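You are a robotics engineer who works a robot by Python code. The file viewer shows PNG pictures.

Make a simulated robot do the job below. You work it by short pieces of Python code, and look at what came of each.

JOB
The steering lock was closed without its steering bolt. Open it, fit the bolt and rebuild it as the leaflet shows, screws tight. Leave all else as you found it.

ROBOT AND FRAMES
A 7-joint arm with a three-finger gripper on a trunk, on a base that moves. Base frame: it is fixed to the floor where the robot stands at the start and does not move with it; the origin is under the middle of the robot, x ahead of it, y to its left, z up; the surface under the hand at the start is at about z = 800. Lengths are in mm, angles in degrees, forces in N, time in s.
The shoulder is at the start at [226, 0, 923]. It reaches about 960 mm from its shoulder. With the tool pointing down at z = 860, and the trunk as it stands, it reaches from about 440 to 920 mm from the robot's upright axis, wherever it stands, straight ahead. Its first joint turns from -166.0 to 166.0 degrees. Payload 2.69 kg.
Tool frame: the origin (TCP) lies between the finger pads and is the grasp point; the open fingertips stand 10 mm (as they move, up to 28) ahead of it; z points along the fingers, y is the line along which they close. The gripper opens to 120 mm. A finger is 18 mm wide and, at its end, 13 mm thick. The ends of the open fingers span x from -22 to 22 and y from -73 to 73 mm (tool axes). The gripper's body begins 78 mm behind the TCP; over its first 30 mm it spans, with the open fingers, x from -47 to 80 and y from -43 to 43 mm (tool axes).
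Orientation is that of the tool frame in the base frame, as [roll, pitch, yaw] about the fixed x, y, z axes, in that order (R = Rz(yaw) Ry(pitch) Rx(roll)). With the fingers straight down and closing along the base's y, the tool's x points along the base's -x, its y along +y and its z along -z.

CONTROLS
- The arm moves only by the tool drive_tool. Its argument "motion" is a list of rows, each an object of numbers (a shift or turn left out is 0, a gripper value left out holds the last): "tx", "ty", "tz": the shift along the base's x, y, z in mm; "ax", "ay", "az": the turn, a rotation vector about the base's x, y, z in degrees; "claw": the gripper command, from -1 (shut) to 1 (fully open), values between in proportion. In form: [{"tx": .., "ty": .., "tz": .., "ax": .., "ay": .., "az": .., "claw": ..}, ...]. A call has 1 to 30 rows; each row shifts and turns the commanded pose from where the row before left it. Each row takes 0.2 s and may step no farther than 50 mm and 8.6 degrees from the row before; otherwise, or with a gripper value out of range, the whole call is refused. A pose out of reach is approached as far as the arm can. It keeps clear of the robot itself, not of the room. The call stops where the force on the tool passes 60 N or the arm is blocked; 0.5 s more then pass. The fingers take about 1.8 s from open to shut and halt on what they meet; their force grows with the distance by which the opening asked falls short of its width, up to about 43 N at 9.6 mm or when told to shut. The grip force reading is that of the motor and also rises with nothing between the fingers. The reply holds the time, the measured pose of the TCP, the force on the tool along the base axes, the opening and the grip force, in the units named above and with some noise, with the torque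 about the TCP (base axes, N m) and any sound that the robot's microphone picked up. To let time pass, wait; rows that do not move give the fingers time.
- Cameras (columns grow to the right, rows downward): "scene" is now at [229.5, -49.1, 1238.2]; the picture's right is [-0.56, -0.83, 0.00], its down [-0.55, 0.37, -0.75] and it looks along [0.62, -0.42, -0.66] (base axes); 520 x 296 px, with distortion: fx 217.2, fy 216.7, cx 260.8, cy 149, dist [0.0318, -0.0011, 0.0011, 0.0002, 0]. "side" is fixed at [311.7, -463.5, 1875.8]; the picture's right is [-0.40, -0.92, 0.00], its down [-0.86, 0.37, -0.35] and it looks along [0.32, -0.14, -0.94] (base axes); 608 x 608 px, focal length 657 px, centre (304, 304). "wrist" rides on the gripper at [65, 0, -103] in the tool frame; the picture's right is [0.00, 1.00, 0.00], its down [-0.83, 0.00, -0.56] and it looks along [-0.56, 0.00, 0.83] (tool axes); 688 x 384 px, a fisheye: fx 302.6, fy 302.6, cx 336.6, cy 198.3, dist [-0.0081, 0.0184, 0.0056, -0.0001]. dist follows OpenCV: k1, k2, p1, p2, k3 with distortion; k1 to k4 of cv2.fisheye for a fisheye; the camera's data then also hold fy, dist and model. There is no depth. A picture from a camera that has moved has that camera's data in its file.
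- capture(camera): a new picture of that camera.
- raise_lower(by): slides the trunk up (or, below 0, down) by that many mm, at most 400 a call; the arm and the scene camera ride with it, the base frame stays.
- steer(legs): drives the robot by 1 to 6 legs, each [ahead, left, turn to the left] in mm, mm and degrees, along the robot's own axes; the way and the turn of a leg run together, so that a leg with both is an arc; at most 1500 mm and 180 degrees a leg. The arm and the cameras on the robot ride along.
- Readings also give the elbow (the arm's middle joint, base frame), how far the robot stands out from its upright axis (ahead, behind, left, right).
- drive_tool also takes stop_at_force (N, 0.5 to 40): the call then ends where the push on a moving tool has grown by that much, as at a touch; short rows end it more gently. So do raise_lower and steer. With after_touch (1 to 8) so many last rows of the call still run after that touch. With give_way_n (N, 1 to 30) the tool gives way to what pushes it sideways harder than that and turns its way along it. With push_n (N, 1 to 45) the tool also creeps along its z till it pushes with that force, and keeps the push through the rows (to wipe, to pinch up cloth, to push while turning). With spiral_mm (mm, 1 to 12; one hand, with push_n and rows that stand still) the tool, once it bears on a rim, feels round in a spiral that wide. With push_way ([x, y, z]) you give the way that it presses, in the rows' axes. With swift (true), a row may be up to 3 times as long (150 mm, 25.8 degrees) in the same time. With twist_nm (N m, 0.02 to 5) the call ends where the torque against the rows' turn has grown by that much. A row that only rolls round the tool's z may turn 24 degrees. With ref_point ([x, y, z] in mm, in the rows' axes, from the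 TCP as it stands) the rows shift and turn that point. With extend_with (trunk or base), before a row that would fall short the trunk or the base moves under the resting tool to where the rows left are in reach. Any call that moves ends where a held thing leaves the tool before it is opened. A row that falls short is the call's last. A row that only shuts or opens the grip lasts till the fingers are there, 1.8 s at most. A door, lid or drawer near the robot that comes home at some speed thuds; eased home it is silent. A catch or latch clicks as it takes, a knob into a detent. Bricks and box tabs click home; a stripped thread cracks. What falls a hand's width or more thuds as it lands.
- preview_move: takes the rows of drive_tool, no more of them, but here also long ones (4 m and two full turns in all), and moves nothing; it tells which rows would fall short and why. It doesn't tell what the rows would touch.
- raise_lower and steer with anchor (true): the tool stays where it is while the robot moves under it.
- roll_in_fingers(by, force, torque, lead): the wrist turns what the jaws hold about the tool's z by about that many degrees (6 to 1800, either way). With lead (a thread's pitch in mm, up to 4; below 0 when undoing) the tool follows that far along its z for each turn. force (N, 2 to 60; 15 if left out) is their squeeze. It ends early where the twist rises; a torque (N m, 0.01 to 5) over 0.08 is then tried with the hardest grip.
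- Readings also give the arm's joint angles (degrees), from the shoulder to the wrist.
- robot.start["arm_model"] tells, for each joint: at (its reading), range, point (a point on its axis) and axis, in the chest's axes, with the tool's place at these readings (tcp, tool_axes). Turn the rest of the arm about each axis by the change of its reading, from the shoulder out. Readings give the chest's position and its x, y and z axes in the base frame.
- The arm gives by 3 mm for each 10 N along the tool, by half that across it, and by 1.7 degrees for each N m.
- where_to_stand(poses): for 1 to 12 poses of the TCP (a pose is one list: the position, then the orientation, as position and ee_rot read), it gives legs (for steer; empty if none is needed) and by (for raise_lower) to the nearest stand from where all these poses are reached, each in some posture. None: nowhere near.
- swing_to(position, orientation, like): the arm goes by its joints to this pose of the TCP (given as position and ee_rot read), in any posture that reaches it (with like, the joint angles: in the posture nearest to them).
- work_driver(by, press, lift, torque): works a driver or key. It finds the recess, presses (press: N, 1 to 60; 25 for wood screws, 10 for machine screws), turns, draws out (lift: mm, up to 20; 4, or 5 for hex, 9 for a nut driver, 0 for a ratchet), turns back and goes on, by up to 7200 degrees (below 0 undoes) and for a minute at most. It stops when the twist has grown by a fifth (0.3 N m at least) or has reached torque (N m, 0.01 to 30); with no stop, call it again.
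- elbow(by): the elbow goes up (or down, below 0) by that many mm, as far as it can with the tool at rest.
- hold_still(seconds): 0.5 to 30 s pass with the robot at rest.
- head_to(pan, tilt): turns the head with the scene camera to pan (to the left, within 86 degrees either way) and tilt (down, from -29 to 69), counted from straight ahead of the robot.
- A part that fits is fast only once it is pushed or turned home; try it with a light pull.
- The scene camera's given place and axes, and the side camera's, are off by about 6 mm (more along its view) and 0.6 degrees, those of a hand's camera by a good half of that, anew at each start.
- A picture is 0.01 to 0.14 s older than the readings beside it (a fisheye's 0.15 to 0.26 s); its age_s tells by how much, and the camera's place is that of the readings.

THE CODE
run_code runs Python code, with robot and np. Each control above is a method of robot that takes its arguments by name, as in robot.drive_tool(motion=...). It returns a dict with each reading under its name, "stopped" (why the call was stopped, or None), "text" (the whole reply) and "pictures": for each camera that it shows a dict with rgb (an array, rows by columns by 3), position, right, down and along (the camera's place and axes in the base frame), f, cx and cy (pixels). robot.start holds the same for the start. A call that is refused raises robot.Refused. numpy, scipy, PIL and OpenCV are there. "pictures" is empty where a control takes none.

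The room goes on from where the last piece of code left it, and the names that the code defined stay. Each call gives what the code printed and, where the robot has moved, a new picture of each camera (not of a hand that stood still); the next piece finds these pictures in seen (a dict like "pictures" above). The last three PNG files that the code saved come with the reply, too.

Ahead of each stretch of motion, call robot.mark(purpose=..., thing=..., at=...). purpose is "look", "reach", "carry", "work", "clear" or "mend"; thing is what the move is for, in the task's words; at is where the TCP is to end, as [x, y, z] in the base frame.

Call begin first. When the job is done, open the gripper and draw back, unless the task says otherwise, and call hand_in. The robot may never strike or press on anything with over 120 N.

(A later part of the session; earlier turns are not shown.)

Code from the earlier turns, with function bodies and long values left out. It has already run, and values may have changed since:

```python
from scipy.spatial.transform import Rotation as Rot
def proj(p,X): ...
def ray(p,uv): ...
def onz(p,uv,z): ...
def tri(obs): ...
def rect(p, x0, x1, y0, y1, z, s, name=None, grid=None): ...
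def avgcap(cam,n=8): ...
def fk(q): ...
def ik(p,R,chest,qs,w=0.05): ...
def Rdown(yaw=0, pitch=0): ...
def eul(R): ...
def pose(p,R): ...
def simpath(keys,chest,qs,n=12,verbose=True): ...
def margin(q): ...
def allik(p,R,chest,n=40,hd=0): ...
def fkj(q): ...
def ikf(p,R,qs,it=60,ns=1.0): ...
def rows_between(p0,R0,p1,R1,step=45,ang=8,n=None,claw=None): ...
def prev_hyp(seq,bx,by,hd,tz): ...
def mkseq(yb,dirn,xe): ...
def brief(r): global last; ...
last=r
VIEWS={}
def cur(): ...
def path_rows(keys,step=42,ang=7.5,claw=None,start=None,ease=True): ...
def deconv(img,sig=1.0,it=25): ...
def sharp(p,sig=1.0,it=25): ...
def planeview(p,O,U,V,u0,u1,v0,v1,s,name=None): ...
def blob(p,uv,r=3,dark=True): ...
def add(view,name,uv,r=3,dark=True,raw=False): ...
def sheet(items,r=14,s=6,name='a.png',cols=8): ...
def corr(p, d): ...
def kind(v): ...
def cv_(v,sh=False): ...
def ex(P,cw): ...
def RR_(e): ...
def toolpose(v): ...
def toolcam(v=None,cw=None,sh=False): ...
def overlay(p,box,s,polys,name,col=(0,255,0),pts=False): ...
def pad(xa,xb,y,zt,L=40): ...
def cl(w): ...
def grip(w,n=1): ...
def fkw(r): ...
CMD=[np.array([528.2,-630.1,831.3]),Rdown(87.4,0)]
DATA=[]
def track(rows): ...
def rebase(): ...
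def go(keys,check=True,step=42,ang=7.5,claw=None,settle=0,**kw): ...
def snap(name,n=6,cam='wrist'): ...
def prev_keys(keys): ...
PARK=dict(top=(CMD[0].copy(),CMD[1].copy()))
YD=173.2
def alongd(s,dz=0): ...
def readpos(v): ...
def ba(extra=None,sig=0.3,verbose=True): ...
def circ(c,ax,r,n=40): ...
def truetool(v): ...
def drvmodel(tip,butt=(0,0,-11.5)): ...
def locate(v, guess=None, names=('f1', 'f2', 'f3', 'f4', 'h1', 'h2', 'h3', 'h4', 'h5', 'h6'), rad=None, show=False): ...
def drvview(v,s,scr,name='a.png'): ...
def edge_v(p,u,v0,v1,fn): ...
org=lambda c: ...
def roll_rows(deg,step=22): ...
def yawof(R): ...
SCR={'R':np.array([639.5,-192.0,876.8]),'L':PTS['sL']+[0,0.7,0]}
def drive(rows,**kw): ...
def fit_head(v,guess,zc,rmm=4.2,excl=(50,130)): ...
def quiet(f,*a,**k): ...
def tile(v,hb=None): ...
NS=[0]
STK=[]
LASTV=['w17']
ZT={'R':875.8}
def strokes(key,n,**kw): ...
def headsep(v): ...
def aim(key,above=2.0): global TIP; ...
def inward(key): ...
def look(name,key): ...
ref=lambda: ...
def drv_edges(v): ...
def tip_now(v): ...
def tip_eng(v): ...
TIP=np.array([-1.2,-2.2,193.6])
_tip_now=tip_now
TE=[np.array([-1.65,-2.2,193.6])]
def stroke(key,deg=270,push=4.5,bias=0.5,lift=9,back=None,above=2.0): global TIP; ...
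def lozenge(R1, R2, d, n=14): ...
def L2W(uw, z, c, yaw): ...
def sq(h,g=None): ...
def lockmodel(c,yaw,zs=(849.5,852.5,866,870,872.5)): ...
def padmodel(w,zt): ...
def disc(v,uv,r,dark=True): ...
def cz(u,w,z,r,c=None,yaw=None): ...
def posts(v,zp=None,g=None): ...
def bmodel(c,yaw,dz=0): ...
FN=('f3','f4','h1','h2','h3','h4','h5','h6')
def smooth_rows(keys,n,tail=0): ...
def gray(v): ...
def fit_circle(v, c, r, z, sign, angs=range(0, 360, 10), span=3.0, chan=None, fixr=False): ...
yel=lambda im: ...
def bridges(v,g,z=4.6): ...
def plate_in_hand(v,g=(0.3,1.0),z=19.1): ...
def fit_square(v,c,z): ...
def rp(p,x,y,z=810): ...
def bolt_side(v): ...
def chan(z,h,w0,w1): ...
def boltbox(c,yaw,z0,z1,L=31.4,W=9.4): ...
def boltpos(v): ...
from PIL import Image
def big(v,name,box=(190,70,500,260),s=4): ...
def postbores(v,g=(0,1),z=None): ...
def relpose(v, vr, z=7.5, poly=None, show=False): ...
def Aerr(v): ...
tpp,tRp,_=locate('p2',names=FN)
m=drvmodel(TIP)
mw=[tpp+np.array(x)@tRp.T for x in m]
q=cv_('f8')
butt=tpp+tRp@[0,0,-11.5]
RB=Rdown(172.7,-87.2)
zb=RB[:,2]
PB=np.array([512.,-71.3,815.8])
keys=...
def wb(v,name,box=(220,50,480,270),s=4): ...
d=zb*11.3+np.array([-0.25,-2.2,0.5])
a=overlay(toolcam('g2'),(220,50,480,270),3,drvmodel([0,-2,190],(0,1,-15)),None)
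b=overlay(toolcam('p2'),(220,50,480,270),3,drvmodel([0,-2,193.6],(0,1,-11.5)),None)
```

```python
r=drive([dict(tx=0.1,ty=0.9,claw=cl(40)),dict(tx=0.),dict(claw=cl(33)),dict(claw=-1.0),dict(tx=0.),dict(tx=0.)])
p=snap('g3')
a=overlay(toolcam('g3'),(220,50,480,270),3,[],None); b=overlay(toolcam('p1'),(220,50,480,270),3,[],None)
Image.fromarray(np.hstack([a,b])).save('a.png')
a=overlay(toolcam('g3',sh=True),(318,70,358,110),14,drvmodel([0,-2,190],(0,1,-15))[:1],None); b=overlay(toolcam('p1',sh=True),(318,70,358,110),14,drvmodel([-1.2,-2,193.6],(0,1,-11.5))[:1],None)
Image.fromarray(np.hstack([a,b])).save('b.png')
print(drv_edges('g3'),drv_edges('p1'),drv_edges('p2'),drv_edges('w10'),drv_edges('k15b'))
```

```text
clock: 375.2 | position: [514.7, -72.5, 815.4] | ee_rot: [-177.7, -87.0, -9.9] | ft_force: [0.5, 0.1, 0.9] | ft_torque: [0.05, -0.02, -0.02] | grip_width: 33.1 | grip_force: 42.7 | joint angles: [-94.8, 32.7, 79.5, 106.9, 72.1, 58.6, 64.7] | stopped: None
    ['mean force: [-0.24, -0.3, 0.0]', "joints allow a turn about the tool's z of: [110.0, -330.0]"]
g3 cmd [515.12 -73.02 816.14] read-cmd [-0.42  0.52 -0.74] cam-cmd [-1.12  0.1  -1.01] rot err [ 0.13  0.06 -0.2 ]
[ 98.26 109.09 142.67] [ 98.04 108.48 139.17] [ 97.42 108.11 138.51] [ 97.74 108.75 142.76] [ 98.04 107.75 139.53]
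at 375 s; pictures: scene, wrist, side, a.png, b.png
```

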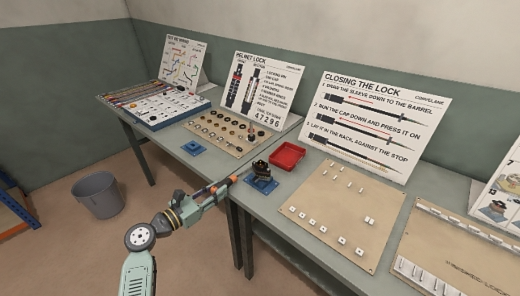

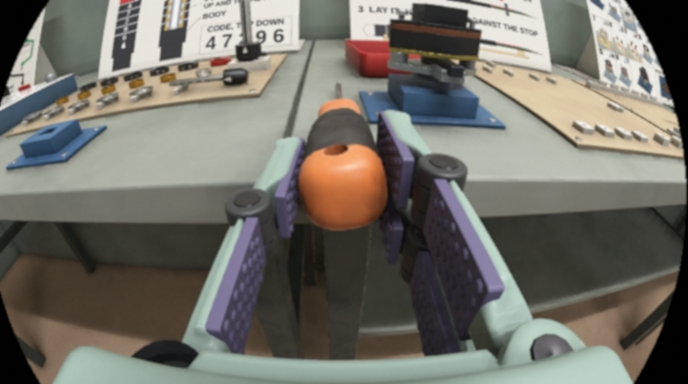

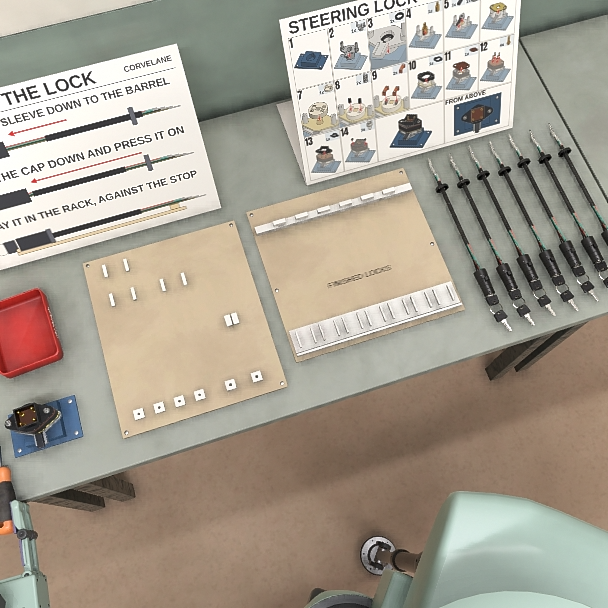

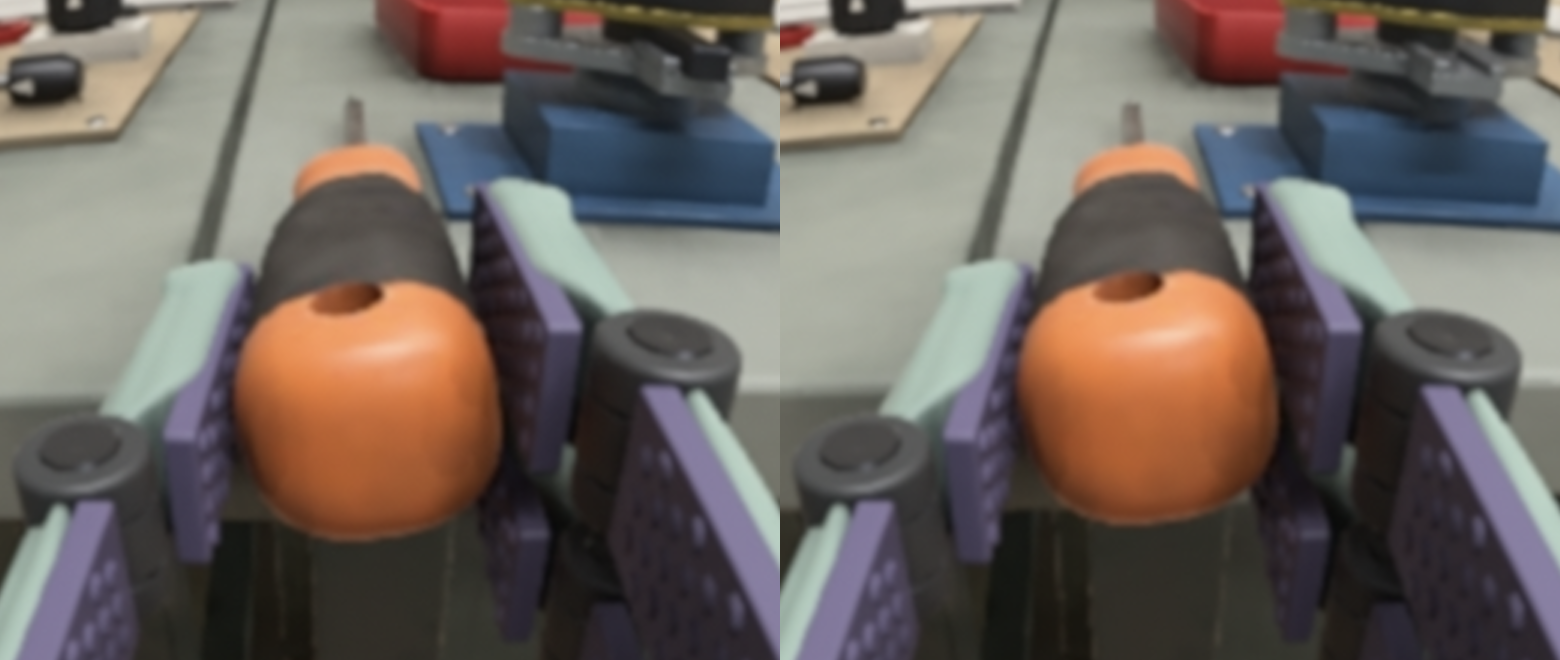

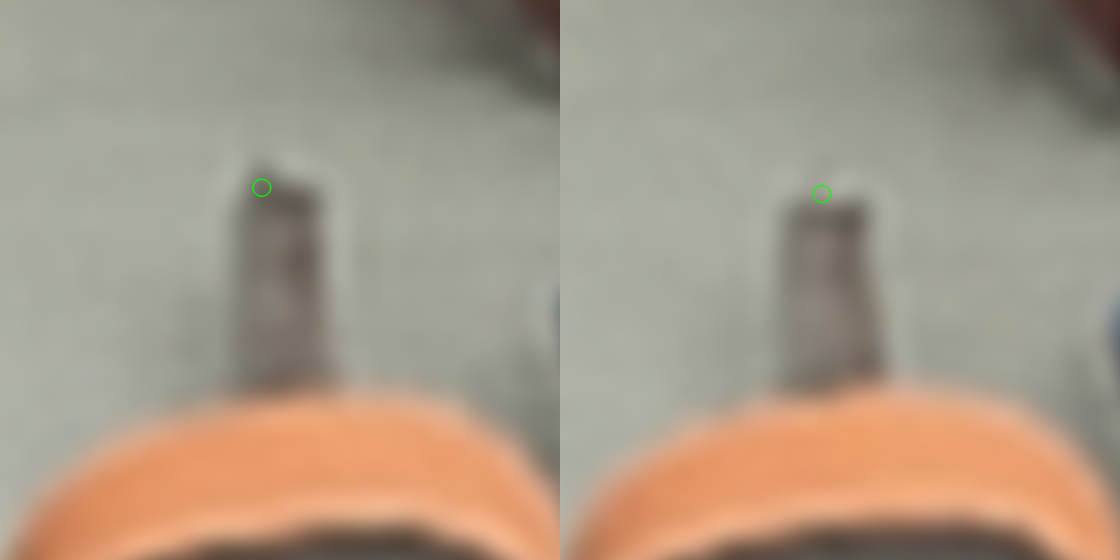

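```python
TIP=np.array([0.4,-1.0,190.3]); TE[0]=TIP.copy()
def Rr(pitch,roll,yaw=YD): return Rdown(yaw,pitch)@Rot.from_euler('z',-roll,degrees=True).as_matrix()
robot.mark(purpose='carry',thing='screwdriver to the right screw',at=[641.5,-193,1078])
Rend=Rr(0,132); pend=SCR['R']+[0,0,9.5]-Rend@TIP
keys=[((515,-72.8,850),Rr(-86,0,172.7)),((520,-78,930),Rr(-77,4)),((545,-100,1030),Rr(-53,28)),((603,-158,1096),Rr(-19,80)),((638,-190,1094),Rr(-2,120)),(pend,Rend)]
r=go(keys,step=40,settle=2)
p=snap('m0'); tp,tR,_=locate('m0'); LASTV[0]='m0'
print('tip',tp+tR@TIP,SCR['R'],drv_edges('m0'),_tip_now('m0'))
hb,hx,sc=fit_head('m0',SCR['R'],879.0); print(hb,hx,sc)
snap('sm0',6,'side')
a=overlay(toolcam('m0',sh=True),(310,55,370,110),12,[],None); b=overlay(toolcam('m0',sh=True),(310,55,370,110),12,drvmodel(TIP,(0,1,-15))[:3]+[(np.array(circ(SCR['R'],[0,0,1],4.2))-tp)@tR],None)
Image.fromarray(np.hstack([a,b])).save('a.png')
```

```text
clock: 380.3 | position: [640.8, -192.4, 1078.2] | ee_rot: [179.7, 0.1, 125.1] | ft_force: [0.1, 0.7, -1.2] | ft_torque: [0.02, 0.03, 0.02] | grip_width: 33.1 | grip_force: 42.4 | joint angles: [-33.4, 118.9, 80.2, 78.9, 62.8, 103.6, -133.2] | stopped: None
    ['mean force: [0.03, 0.24, -0.92]', "joints allow a turn about the tool's z of: [310.0, -40.0]"]
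m0 cmd [ 642.65 -192.95 1078.8 ] read-cmd [-1.85  0.55 -0.6 ] cam-cmd [-1.97  1.34 -2.22] rot err [ 0.12 -0.34 -0.07]
locate {'f1': [-0.1, -0.1], 'f2': [0.2, 0.1], 'f3': [0.1, 0.1], 'f4': [-0.1, 0.0], 'h1': [0.0, -0.2], 'h2': [-0.1, -0.1], 'h3': [0.0, 0.1], 'h4': [-0.1, 0.1], 'h5': [-0.0, 0.0], 'h6': [0.1, 0.0]}
  true tcp [ 640.42 -192.81 1077.83] true-cmd [-2.22  0.15 -0.97] true-read [-0.38 -0.41 -0.37]
tip [ 640.17 -193.05  887.52] [ 641.6 -193.2  879. ] [ 98.73 109.19 142.65] [  1.2  -1.  190.3]
[338.73  81.29] [ 641.07 -192.55  879.  ] 0.57736844
at 380 s; pictures: scene, wrist, side, a.png
```

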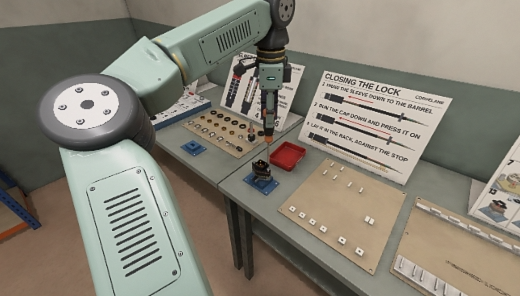

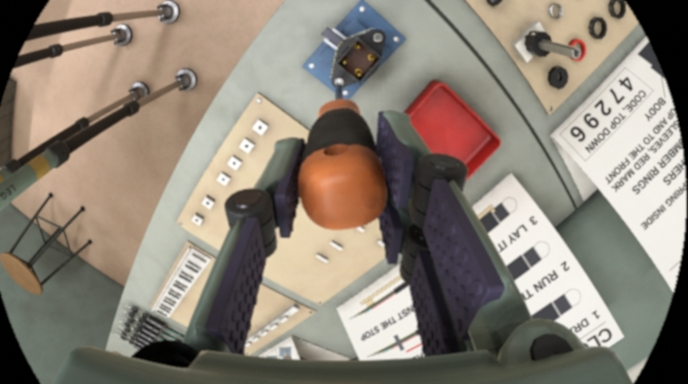

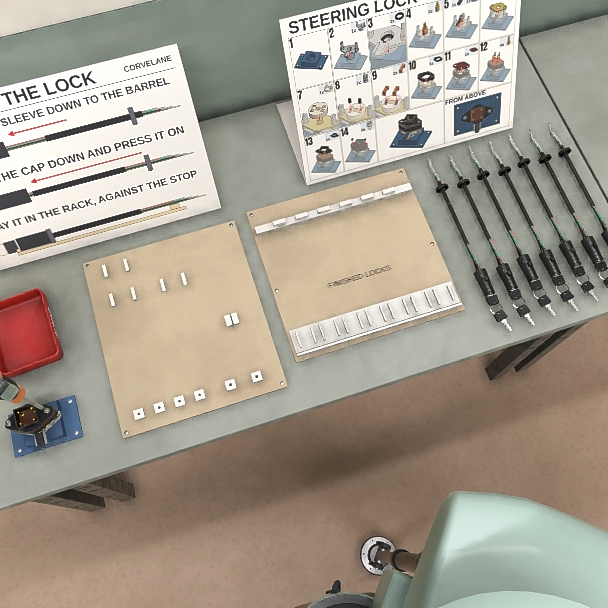

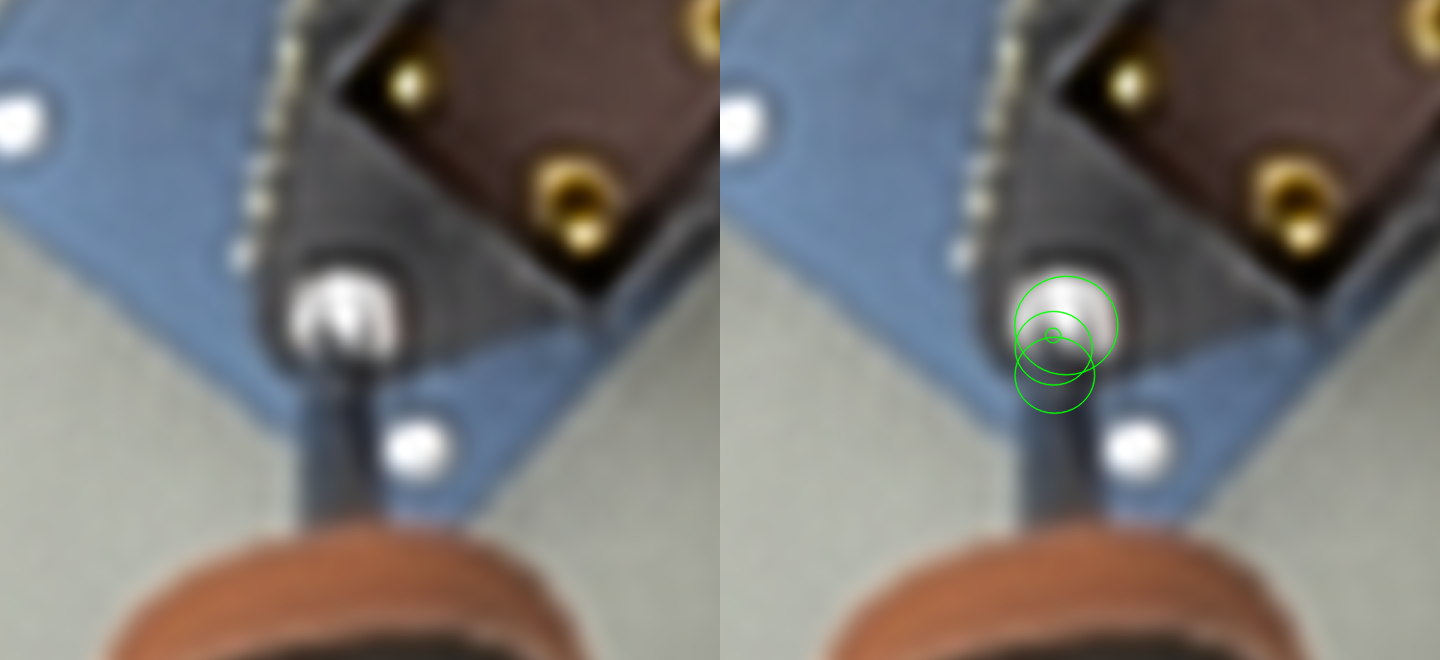

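```python
TE[0]=np.array([0.3,-0.8,190.3]); ZT['R']=876.6; ZT['L']=876.6
TURN={'R':0.,'L':0.}; TLOG=[]
SKIP=('clock','position','ee_rot','ft_','grip_','joint','elbow','trunk','robot x','stands','chest','head pan','mean force')
def extra(r): return [l for l in r['text'].split('\n') if not l.startswith(SKIP)]
def meanf(r): return [l for l in r['text'].split('\n') if l.startswith('mean force')]
def engage_aim(key,above=2.0):
    global TIP
    v=LASTV[0]; TIP=TE[0].copy(); tp,tR=truetool(v)
    hb,hx,sc=fit_head(v,SCR[key],SCR[key][2]); t0=tile(v,hb)
    if sc<0.25 or np.linalg.norm(hx[:2]-SCR[key][:2])>3.5: print('head doubtful',sc,hx); Image.fromarray(t0).save('d.png'); return None
    SCR[key][:2]=hx[:2]
    tip=tp+tR@TIP; e=SCR[key]-tip; dz=(ZT[key]+above)-tip[2]; n=2 if abs(dz)<9 else 3
    quiet(drive,[dict(tx=float(e[0]),ty=float(e[1]),tz=float(dz/n*0.5))]+[dict(tz=float(dz*(1-0.5/n)/n))]*n)
    return t0,e,hx
def turn(key,deg=270,push=4.5,bias=0.5,step=19,twist=0.2,pre=3):
    inw=inward(key); j0=last['joint angles'][6]; R0=cur()[1]
    rows=[dict(tx=0.)]*pre+[dict(tx=float(inw[0]*bias),ty=float(inw[1]*bias))]+roll_rows(-deg,step)+[dict(tx=0.)]*2
    r=quiet(drive,rows,push_n=push,ref_point=ref(),twist_nm=twist)
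    dj=last['joint angles'][6]-j0; TURN[key]+=dj
    NS[0]+=1; v1=f'k{NS[0]}a'; quiet(snap,v1,4); tp1,tR1,_=quiet(locate,v1); te,sce=tip_eng(v1); t1=tile(v1)
    if sce>0.3 and np.linalg.norm(te[:2]-TE[0][:2])<2.5: TE[0][:2]=0.4*TE[0][:2]+0.6*te[:2]
    tip1=tp1+tR1@TE[0]; ZT[key]=tip1[2]; SCR[key][2]=0.5*SCR[key][2]+0.5*(tip1[2]+3.0)
    print(key,NS[0],'turned',round(dj),'sum',round(TURN[key]),'tip end',tip1,'readz',r['position'][2],meanf(r),'T',r['ft_torque'],'eng',te[:2],round(float(sce),2),'edges',drv_edges(v1),r.get('stopped'),extra(r))
    TLOG.append((key,TURN[key],tip1[2],r['ft_torque'][2]))
    return r,t1,dj
def backoff(deg=270,push=4.5,lift=9):
    CMD[0][2]-=0.3*push
    r=quiet(drive,[dict(tz=lift*0.3+0.3*push),dict(tz=lift*0.4),dict(tz=lift*0.3)]+(roll_rows(deg,23) if deg else [])+[dict(tx=0.)]*2)
    v2=f'k{NS[0]}b'; quiet(snap,v2,5); quiet(locate,v2); LASTV[0]=v2
robot.mark(purpose='work',thing='right screw (tighten)',at=[641.3,-192.8,1063])
t0,e,hx=engage_aim('R'); print('aim',e,hx)
r,t1,dj=turn('R')
Image.fromarray(np.hstack([t0,t1])).resize((952,504)).save('a.png'); print(last['joint angles'])
```

```text
aim [ 0.68  0.47 -8.52] [ 641.07 -192.55  879.  ]
R 16 turned 265 sum 265 tip end [ 641.44 -192.82  877.  ] readz 1067.2 ['mean force: [-0.13, -1.03, 3.94]'] T [-0.15, 0.1, -0.01] eng [ 0.03 -1.18] 0.53 edges [ 97.42 109.05 142.82] None []
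[-28.8, 104.6, 65.3, 79.1, 78.6, 116.5, 132.1]
at 386 s; pictures: scene, wrist, side, a.png
```

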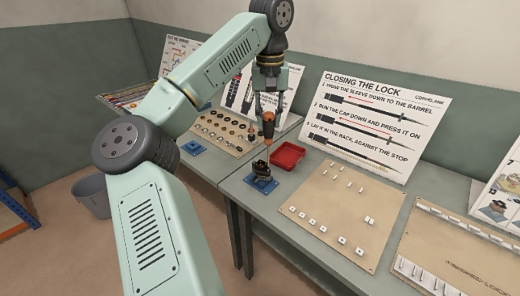

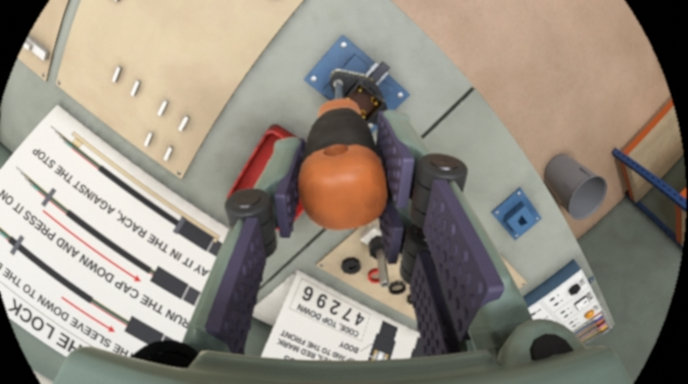

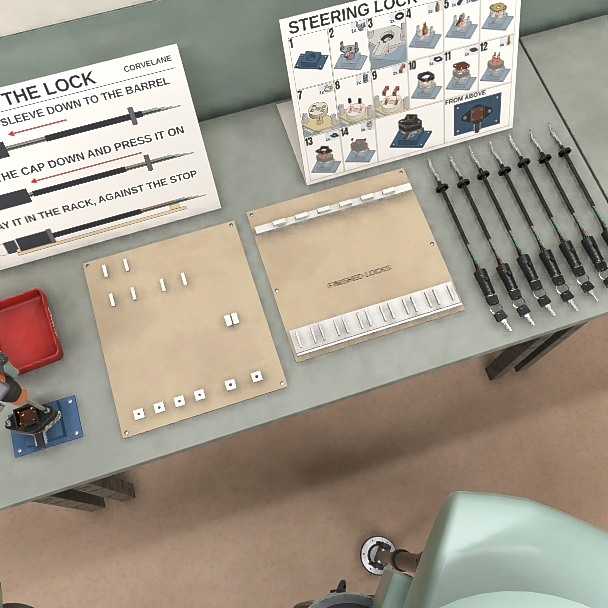

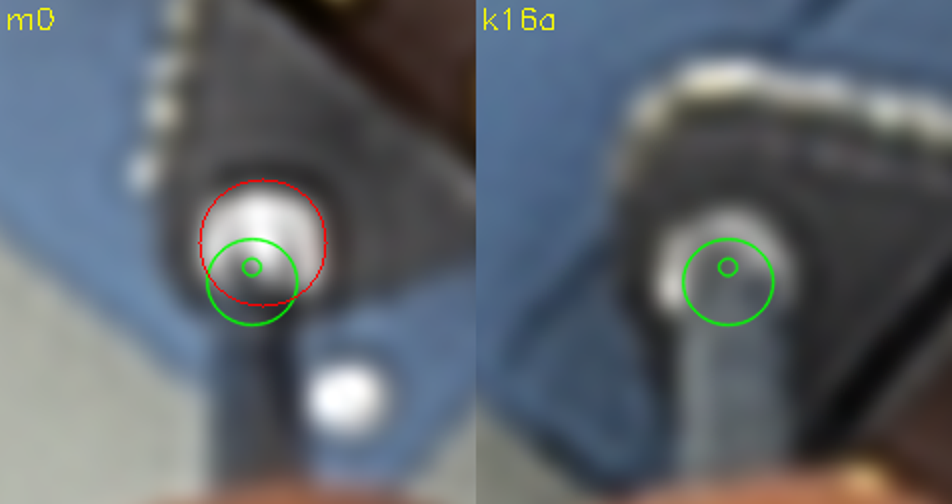

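```python
def tip_eng(v):
    tp,tR=truetool(v); gs=tp+tR@(TE[0]*[1,1,0]+[0,0,TE[0][2]-2.6]); hb,hx,sc=fit_head(v,gs,gs[2],excl=(35,145)); return tR.T@(hx-tp),sc
print(tip_eng('k16a')); TE[0][0]=0.6
def run(key,n,**kw):
    ts=[]
    for i in range(n):
        backoff(kw.get('back',270),4.5)
        o=engage_aim(key)
        if o is None: break
        t0,e,hx=o; print('  aim',e[:2],'head',hx[:2])
        r,t1,dj=turn(key,**{k:v for k,v in kw.items() if k!='back'}); ts.append(np.vstack([t0,t1]))
        if r.get('stopped'): break
    if ts: Image.fromarray(np.hstack(ts)).save('a.png')
    print(last['joint angles'])
run('R',3)
```

```text
(array([  0.68,  -1.16, 187.7 ]), np.float32(0.53549147))
  aim [ 0.37 -2.49] head [ 640.21 -192.8 ]
R 17 turned 265 sum 530 tip end [ 640.77 -193.14  875.86] readz 1065.4 ['mean force: [0.02, -0.47, 3.03]'] T [-0.14, -0.1, -0.02] eng [ 0.77 -1.17] 0.52 edges [ 97.25 109.06 142.82] None []
  aim [ 2.01 -0.96] head [ 640.19 -192.24]
R 18 turned 265 sum 796 tip end [ 640.02 -193.25  875.52] readz 1065.5 ['mean force: [0.28, -1.06, 3.77]'] T [-0.19, -0.02, 0.0] eng [ 1.   -1.21] 0.52 edges [ 97.4  108.93 142.81] None []
  aim [ 0.43 -1.6 ] head [ 639.45 -192.57]
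R 19 turned 266 sum 1061 tip end [ 639.76 -193.52  875.64] readz 1065.8 ['mean force: [0.51, -1.2, 3.34]'] T [-0.24, -0.07, -0.01] eng [ 1.33 -1.26] 0.55 edges [ 97.2  108.89 142.85] None []
[-29.0, 104.3, 65.3, 79.6, 78.7, 116.4, 131.9]
at 413 s; pictures: scene, wrist, side, a.png
```

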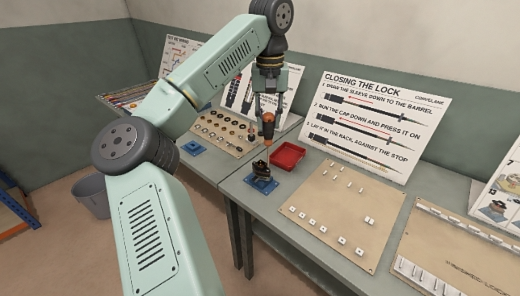

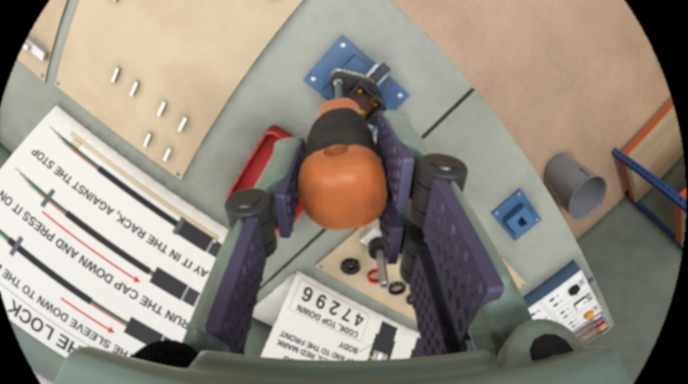

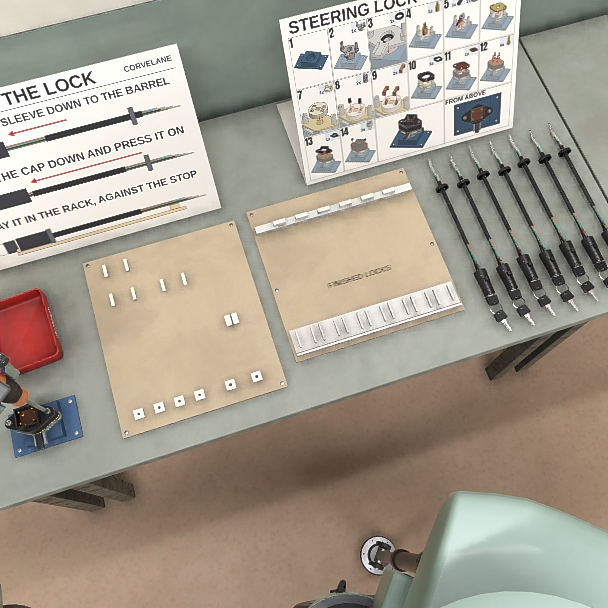

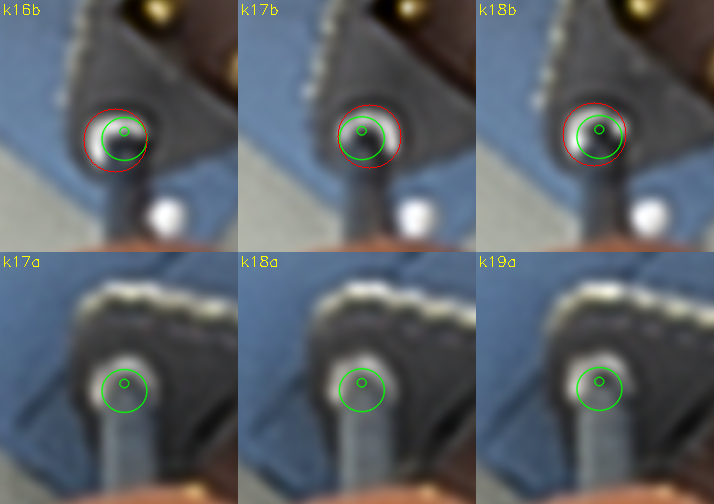

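```python
print([(k,round(float(z),2)) for k,z in STK])
run('R',2)
```

```text
[('R', 874.95), ('R', 876.4), ('R', 876.26), ('R', 876.84), ('R', 876.55), ('R', 876.82), ('R', 876.6), ('L', 874.75), ('L', 873.42), ('L', 874.51), ('L', 874.53), ('L', 876.49), ('L', 876.88), ('L', 876.67), ('L', 875.79)]
  aim [ 0.35 -2.91] head [ 639.06 -192.94]
R 20 turned 265 sum 1326 tip end [ 639.34 -193.56  874.44] readz 1065.3 ['mean force: [1.2, -0.39, 3.78]'] T [-0.1, -0.2, -0.01] eng [ 1.63 -1.05] 0.58 edges [ 97.05 108.83 142.89] None []
  aim [ 2.53 -1.31] head [ 639.67 -192.05]
R 21 turned 266 sum 1592 tip end [ 640.12 -193.    874.85] readz 1065.2 ['mean force: [-0.17, -1.03, 3.87]'] T [-0.2, 0.13, 0.01] eng [ 2.08 -0.83] 0.57 edges [ 96.5  108.63 143.13] None []
[-28.8, 103.9, 65.2, 79.3, 79.1, 116.6, 132.1]
at 431 s; pictures: scene, wrist, side, a.png
```

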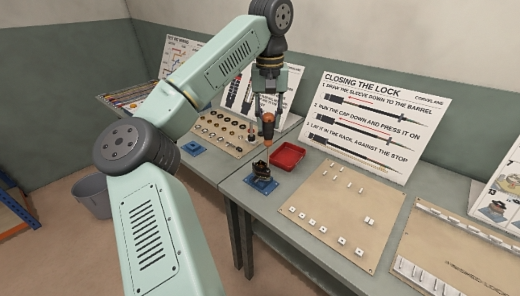

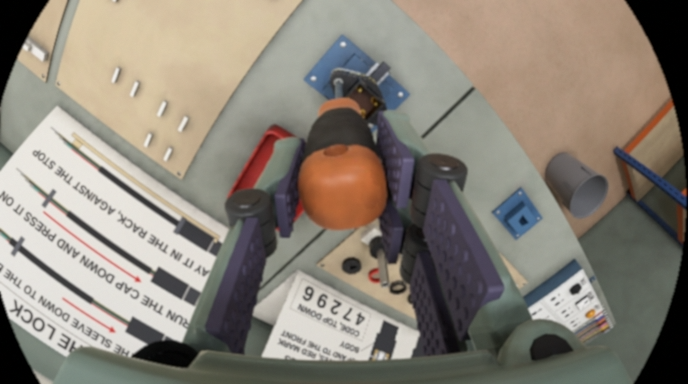

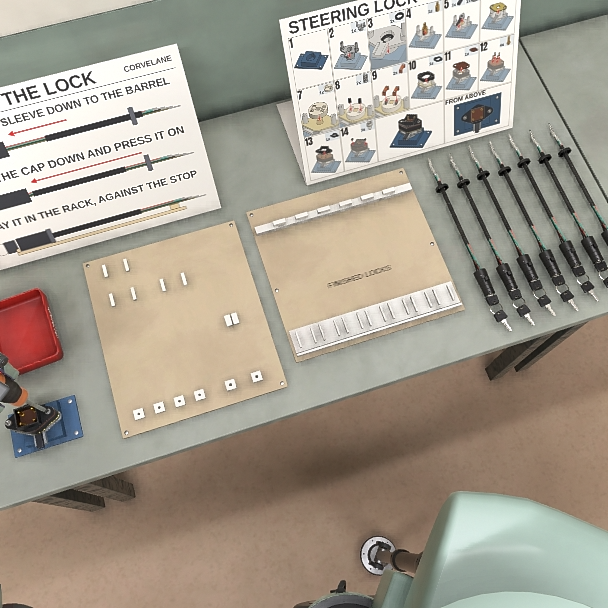

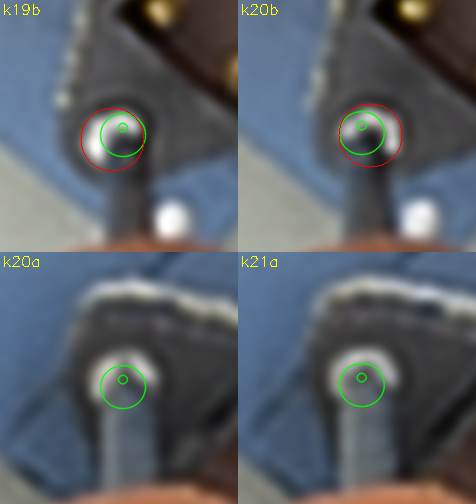

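```python
run('R',2,step=11.5,twist=0.12,push=5.0,bias=0.8)
```

```text
aim [-0.59 -4.69] head [ 638.74 -193.13]
R 22 turned 265 sum 1857 tip end [ 639.58 -193.04  873.43] readz 1064.3 ['mean force: [0.87, -0.82, 4.02]'] T [-0.13, -0.19, 0.01] eng [ 2.17 -1.01] 0.56 edges [ 96.44 108.38 143.19] None []
  aim [ 1.2  -4.97] head [ 638.9  -193.31]
R 23 turned 111 sum 1968 tip end [ 638.98 -192.05  873.2 ] readz 1063.5 [] T [0.06, -0.02, 0.02] eng [ 2.27 -0.63] 0.49 edges [ 97.78 107.75 143.39] stopped in row 16: the torque grew by the amount asked; the commanded pose is now the measured one ['stopped in row 16: the torque grew by the amount asked; the commanded pose is now the measured one']
[-31.8, 108.8, 70.6, 81.9, 73.5, 111.0, -23.6]
at 450 s; pictures: scene, wrist, side, a.png
```

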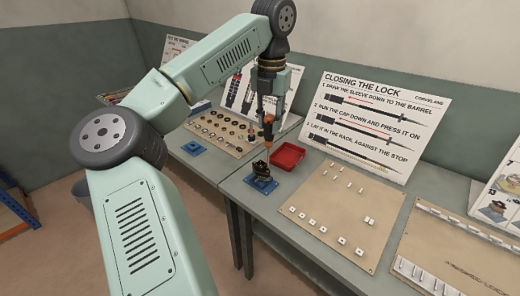

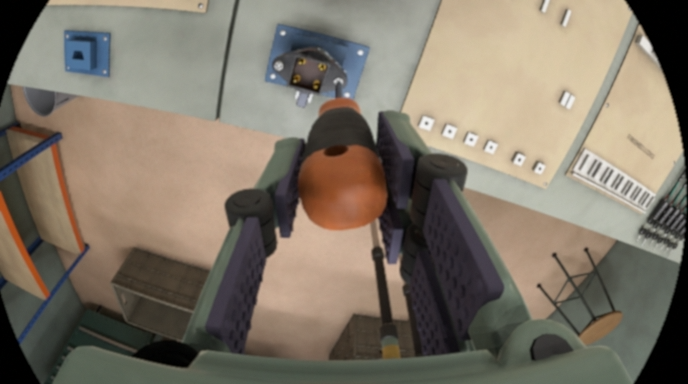

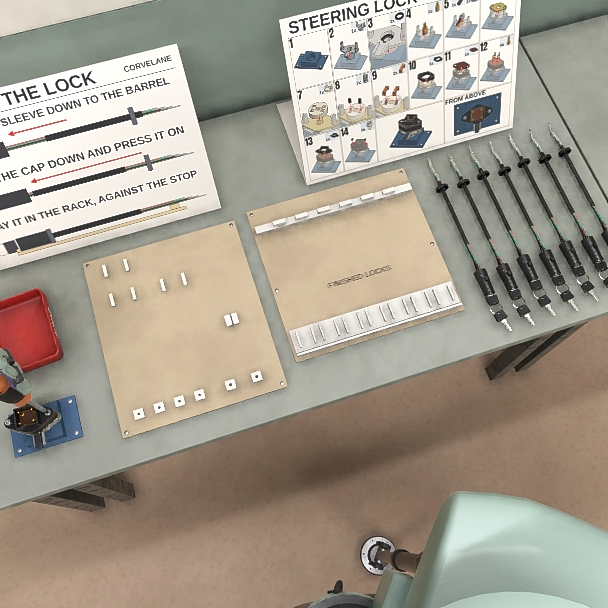

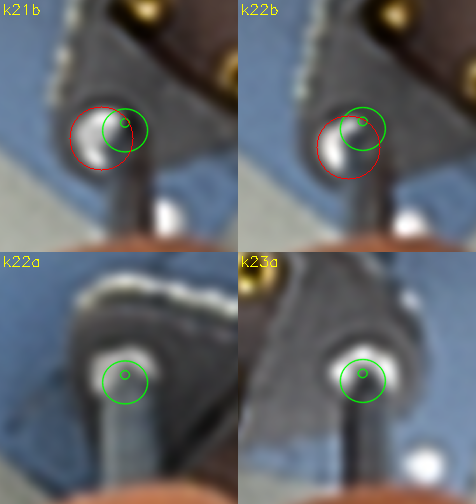

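```python
def tighten(key,deg=60,push=10,bias=2.2,step=3,twist=0.35):
    global TIP
    TIP=TE[0].copy(); inw=inward(key); j0=last['joint angles'][6]; y0=yawof(cur()[1])
    b=dict(tx=float(inw[0]*bias/2),ty=float(inw[1]*bias/2))
    rows=[b,dict(b)]+[dict(tx=0.)]*3+roll_rows(-deg,step)+[dict(tx=0.)]*2
    r=drive(rows,push_n=push,ref_point=ref(),twist_nm=twist)
    dj=-((yawof(cur()[1])-y0+180)%360-180); TURN[key]+=dj
    NS[0]+=1; v1=f'k{NS[0]}a'; quiet(snap,v1,4); tp1,tR1,_=quiet(locate,v1); te,sce=tip_eng(v1)
    print(key,v1,'turned',dj,'tip',tp1+tR1@TE[0],'eng',te,sce,drv_edges(v1))
    a=overlay(toolcam(v1,sh=True),(255,20,385,120),8,[],None); Image.fromarray(a).save('a.png')
    return r
r=tighten('R')
```

```text
clock: 456.8 | position: [637.0, -191.5, 1063.1] | ee_rot: [-179.8, 0.4, -23.9] | ft_force: [0.2, -1.5, 2.1] | ft_torque: [0.01, 0.02, 0.0] | grip_width: 33.1 | grip_force: 42.9 | joint angles: [-30.9, 107.0, 68.7, 81.2, 75.5, 113.1, 10.7] | stopped: stopped in row 18: the torque grew by the amount asked; the commanded pose is now the measured one
    ["joints allow a turn about the tool's z of: [160.0, -190.0]", 'stopped in row 18: the torque grew by the amount asked; the commanded pose is now the measured one']
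R k24a turned 34.39999999999998 tip [ 638.87 -192.07  873.36] eng [  2.43  -0.48 187.7 ] 0.48027784 [ 97.41 107.81 143.32]
at 457 s; pictures: scene, wrist, side, a.png
```

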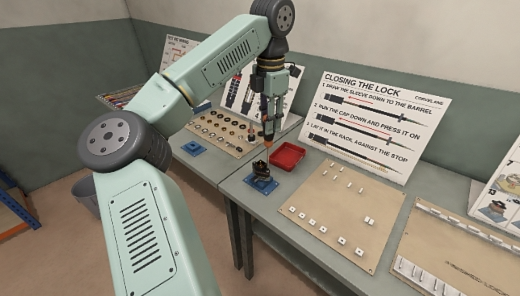

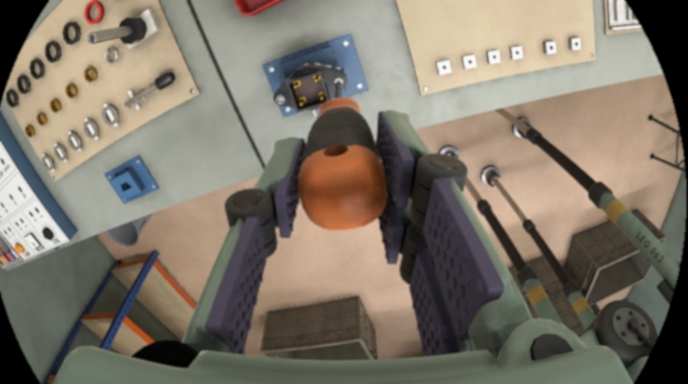

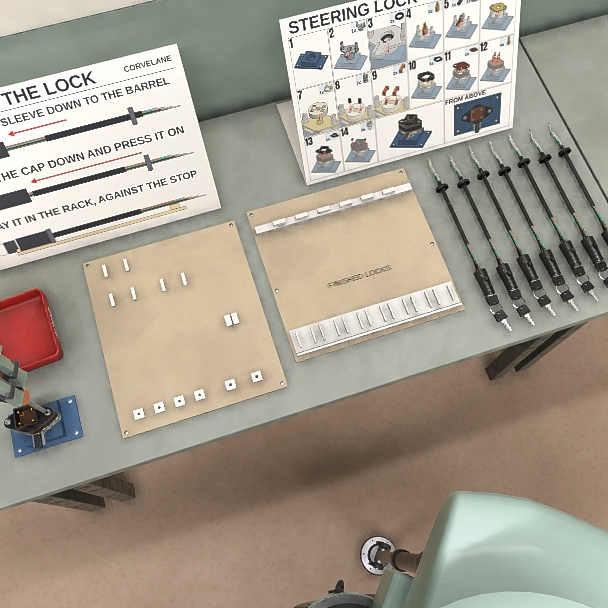

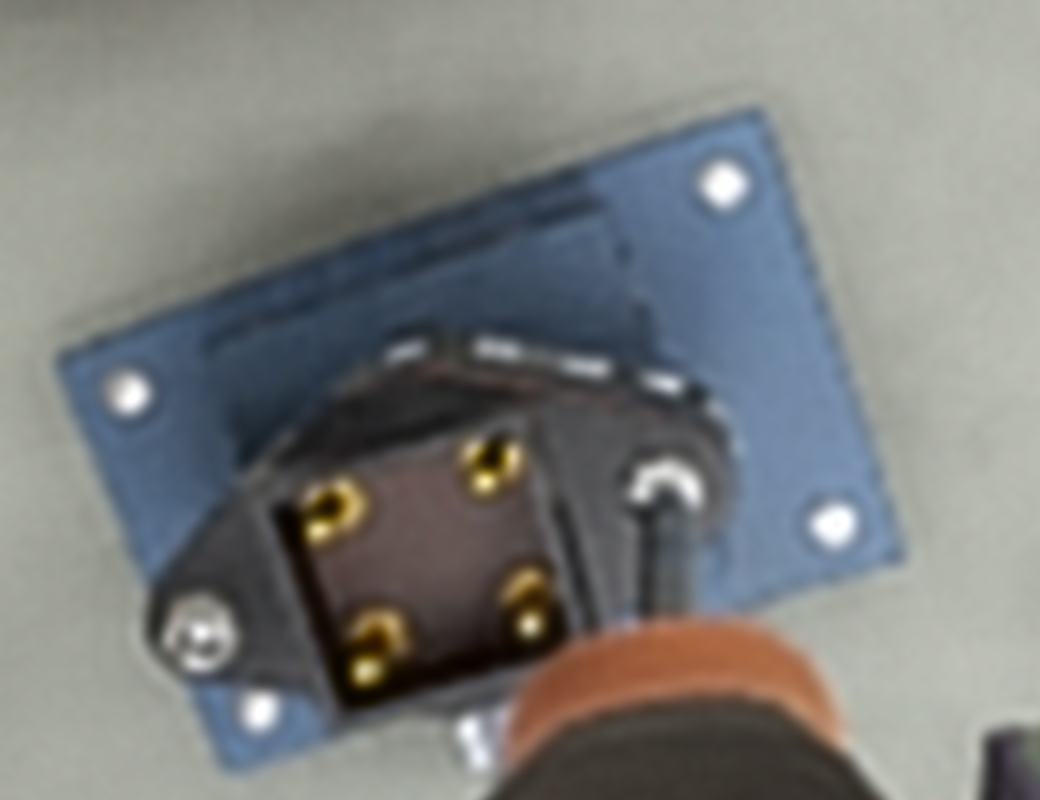

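```python
for k,v in list(globals().items()):
    if isinstance(v,dict) and 'text' in v and isinstance(v['text'],str):
        print(k,v.get('clock'),v.get('ft_torque'),[l for l in extra(v)][:6])
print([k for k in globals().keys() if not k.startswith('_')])
print(r['text'])
```

```text
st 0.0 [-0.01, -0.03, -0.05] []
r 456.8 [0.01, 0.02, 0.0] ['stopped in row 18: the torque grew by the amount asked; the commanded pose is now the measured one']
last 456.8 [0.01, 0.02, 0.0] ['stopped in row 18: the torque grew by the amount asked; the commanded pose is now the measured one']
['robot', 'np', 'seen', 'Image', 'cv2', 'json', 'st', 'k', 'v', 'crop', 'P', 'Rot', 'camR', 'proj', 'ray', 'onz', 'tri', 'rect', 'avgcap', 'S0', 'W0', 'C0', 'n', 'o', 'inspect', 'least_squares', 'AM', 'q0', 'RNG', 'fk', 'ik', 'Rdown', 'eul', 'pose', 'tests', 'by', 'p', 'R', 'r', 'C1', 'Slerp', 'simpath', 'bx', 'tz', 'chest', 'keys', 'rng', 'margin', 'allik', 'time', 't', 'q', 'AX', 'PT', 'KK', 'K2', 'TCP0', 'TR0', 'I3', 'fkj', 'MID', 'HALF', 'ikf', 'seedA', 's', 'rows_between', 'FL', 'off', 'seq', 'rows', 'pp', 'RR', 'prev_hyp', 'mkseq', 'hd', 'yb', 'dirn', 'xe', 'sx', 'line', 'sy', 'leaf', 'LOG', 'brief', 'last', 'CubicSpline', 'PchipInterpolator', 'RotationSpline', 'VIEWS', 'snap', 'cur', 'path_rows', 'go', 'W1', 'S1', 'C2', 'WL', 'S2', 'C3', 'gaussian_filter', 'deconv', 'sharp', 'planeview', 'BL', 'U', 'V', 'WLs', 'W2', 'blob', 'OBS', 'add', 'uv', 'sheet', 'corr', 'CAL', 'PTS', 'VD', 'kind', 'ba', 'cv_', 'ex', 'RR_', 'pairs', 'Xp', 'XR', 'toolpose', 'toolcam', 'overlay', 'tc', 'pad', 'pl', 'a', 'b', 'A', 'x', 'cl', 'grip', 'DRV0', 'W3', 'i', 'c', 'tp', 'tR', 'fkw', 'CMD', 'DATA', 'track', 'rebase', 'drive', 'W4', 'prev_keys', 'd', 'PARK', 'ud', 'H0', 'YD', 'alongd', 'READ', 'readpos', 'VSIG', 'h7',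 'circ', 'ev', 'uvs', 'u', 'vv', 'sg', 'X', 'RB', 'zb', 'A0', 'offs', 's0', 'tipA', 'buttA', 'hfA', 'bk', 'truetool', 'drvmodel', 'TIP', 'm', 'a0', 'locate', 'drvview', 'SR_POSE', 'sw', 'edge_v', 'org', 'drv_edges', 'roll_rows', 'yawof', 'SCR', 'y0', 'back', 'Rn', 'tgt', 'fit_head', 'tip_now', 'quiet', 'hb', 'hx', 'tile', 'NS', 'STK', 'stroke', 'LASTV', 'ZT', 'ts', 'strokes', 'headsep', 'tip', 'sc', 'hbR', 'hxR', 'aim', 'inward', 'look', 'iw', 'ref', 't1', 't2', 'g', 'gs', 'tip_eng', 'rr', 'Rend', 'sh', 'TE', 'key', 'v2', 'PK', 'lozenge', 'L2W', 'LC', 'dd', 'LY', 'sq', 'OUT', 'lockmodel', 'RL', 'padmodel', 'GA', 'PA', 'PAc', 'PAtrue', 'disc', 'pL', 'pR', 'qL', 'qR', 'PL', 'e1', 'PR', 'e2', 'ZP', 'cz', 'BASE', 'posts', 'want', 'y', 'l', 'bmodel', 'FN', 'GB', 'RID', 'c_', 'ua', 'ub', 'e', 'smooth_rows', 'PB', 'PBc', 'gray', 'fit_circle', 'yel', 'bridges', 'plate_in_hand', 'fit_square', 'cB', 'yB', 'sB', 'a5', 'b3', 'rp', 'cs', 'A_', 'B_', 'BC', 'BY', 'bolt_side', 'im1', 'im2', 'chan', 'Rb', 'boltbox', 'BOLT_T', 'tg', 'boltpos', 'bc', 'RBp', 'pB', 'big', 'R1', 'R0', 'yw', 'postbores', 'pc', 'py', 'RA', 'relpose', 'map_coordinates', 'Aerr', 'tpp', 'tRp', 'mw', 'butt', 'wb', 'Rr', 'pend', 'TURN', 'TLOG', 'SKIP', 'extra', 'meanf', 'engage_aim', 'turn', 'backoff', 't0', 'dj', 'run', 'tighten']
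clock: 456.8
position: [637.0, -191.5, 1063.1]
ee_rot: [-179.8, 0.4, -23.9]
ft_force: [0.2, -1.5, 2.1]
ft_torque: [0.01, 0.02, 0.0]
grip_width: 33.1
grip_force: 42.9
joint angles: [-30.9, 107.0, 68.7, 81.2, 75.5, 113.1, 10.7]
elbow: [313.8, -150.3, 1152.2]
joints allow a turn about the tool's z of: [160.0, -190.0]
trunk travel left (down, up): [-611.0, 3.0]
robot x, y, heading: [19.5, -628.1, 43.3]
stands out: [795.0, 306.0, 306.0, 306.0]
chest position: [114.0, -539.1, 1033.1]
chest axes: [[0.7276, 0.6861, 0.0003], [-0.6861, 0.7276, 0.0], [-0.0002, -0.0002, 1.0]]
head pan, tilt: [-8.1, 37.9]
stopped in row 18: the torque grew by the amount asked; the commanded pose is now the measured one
at 457 s; pictures: none, as the robot has not moved
```

```python
for v in ('leaf','s1','s2','c2'):
    print(v,VIEWS[v]['rgb'].shape)
snap('sl',10,'side')
a=overlay(cv_('sl',True),(270,0,530,190),5.5,[],None); Image.fromarray(a).save('a.png')
```

```text
leaf (384, 688, 3)
s1 (608, 608, 3)
s2 (608, 608, 3)
c2 (296, 520, 3)
at 457 s; pictures: a.png
```

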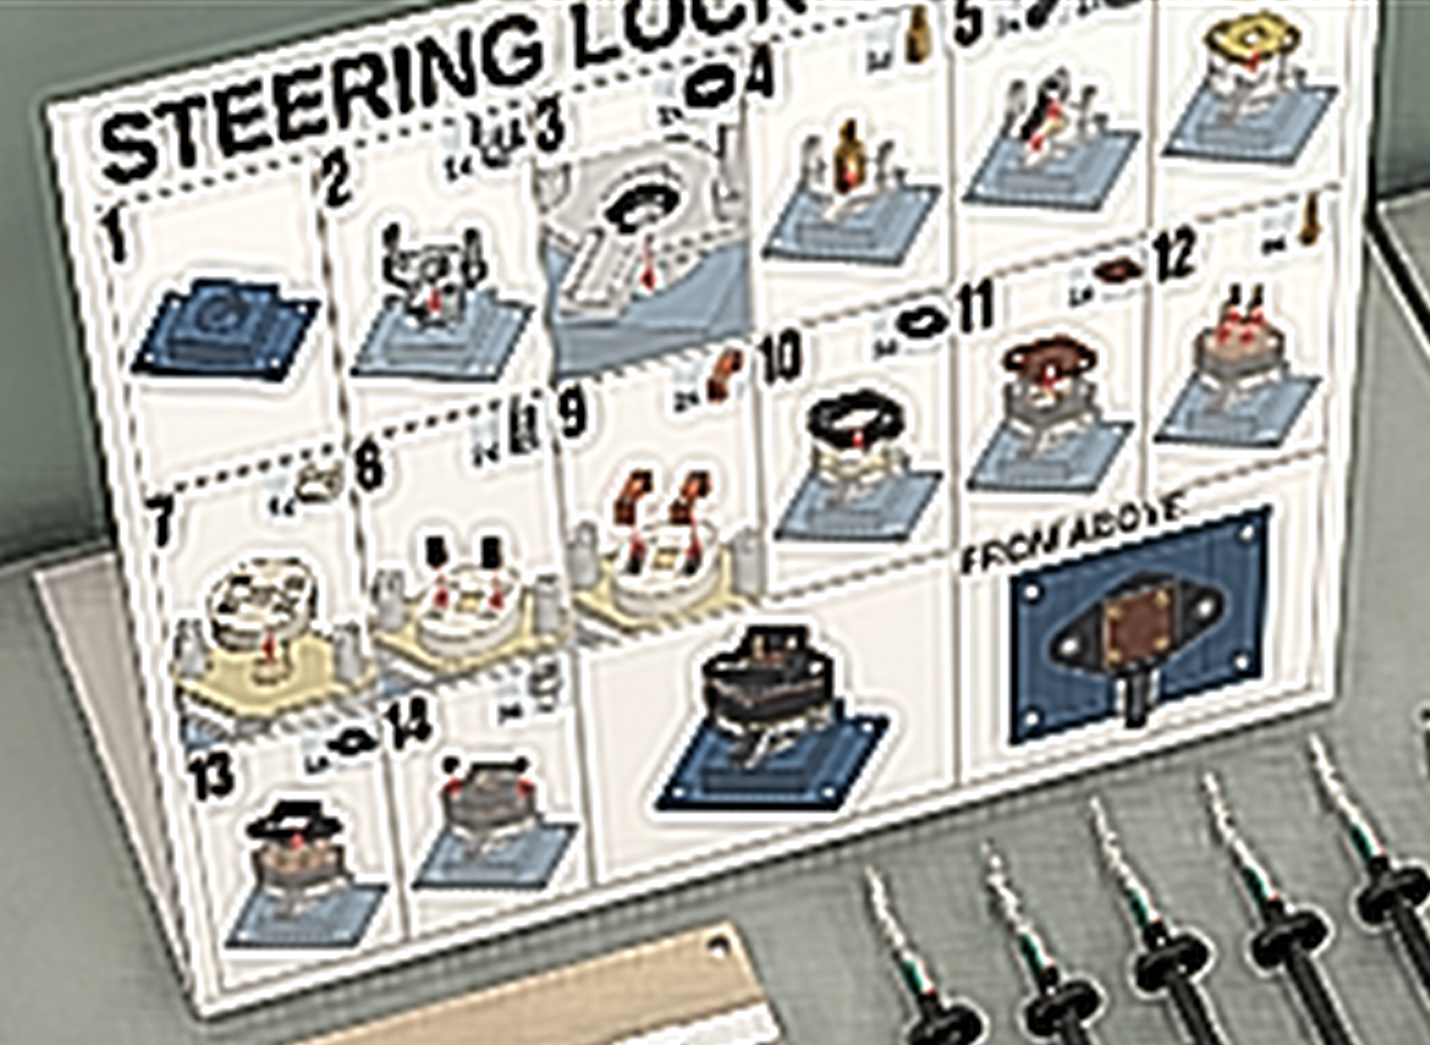

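```python
r=tighten('R',deg=36,push=13,bias=1.6,step=2,twist=0.47)
```

```text
clock: 461.8 | position: [636.3, -189.2, 1062.6] | ee_rot: [-179.9, -0.2, -41.5] | ft_force: [-0.3, -0.1, 2.3] | ft_torque: [-0.01, -0.02, 0.07] | grip_width: 33.1 | grip_force: 43.3 | joint angles: [-31.0, 105.9, 67.4, 81.2, 76.4, 113.8, 28.5] | stopped: stopped in row 15: the torque grew by the amount asked; the commanded pose is now the measured one
    ["joints allow a turn about the tool's z of: [140.0, -200.0]", 'stopped in row 15: the torque grew by the amount asked; the commanded pose is now the measured one']
R k25a turned 17.600000000000023 tip [ 638.74 -191.5   873.05] eng [  2.8  -0.3 187.7] 0.53213483 [ 97.1  107.64 143.46]
at 462 s; pictures: scene, wrist, side, a.png
```

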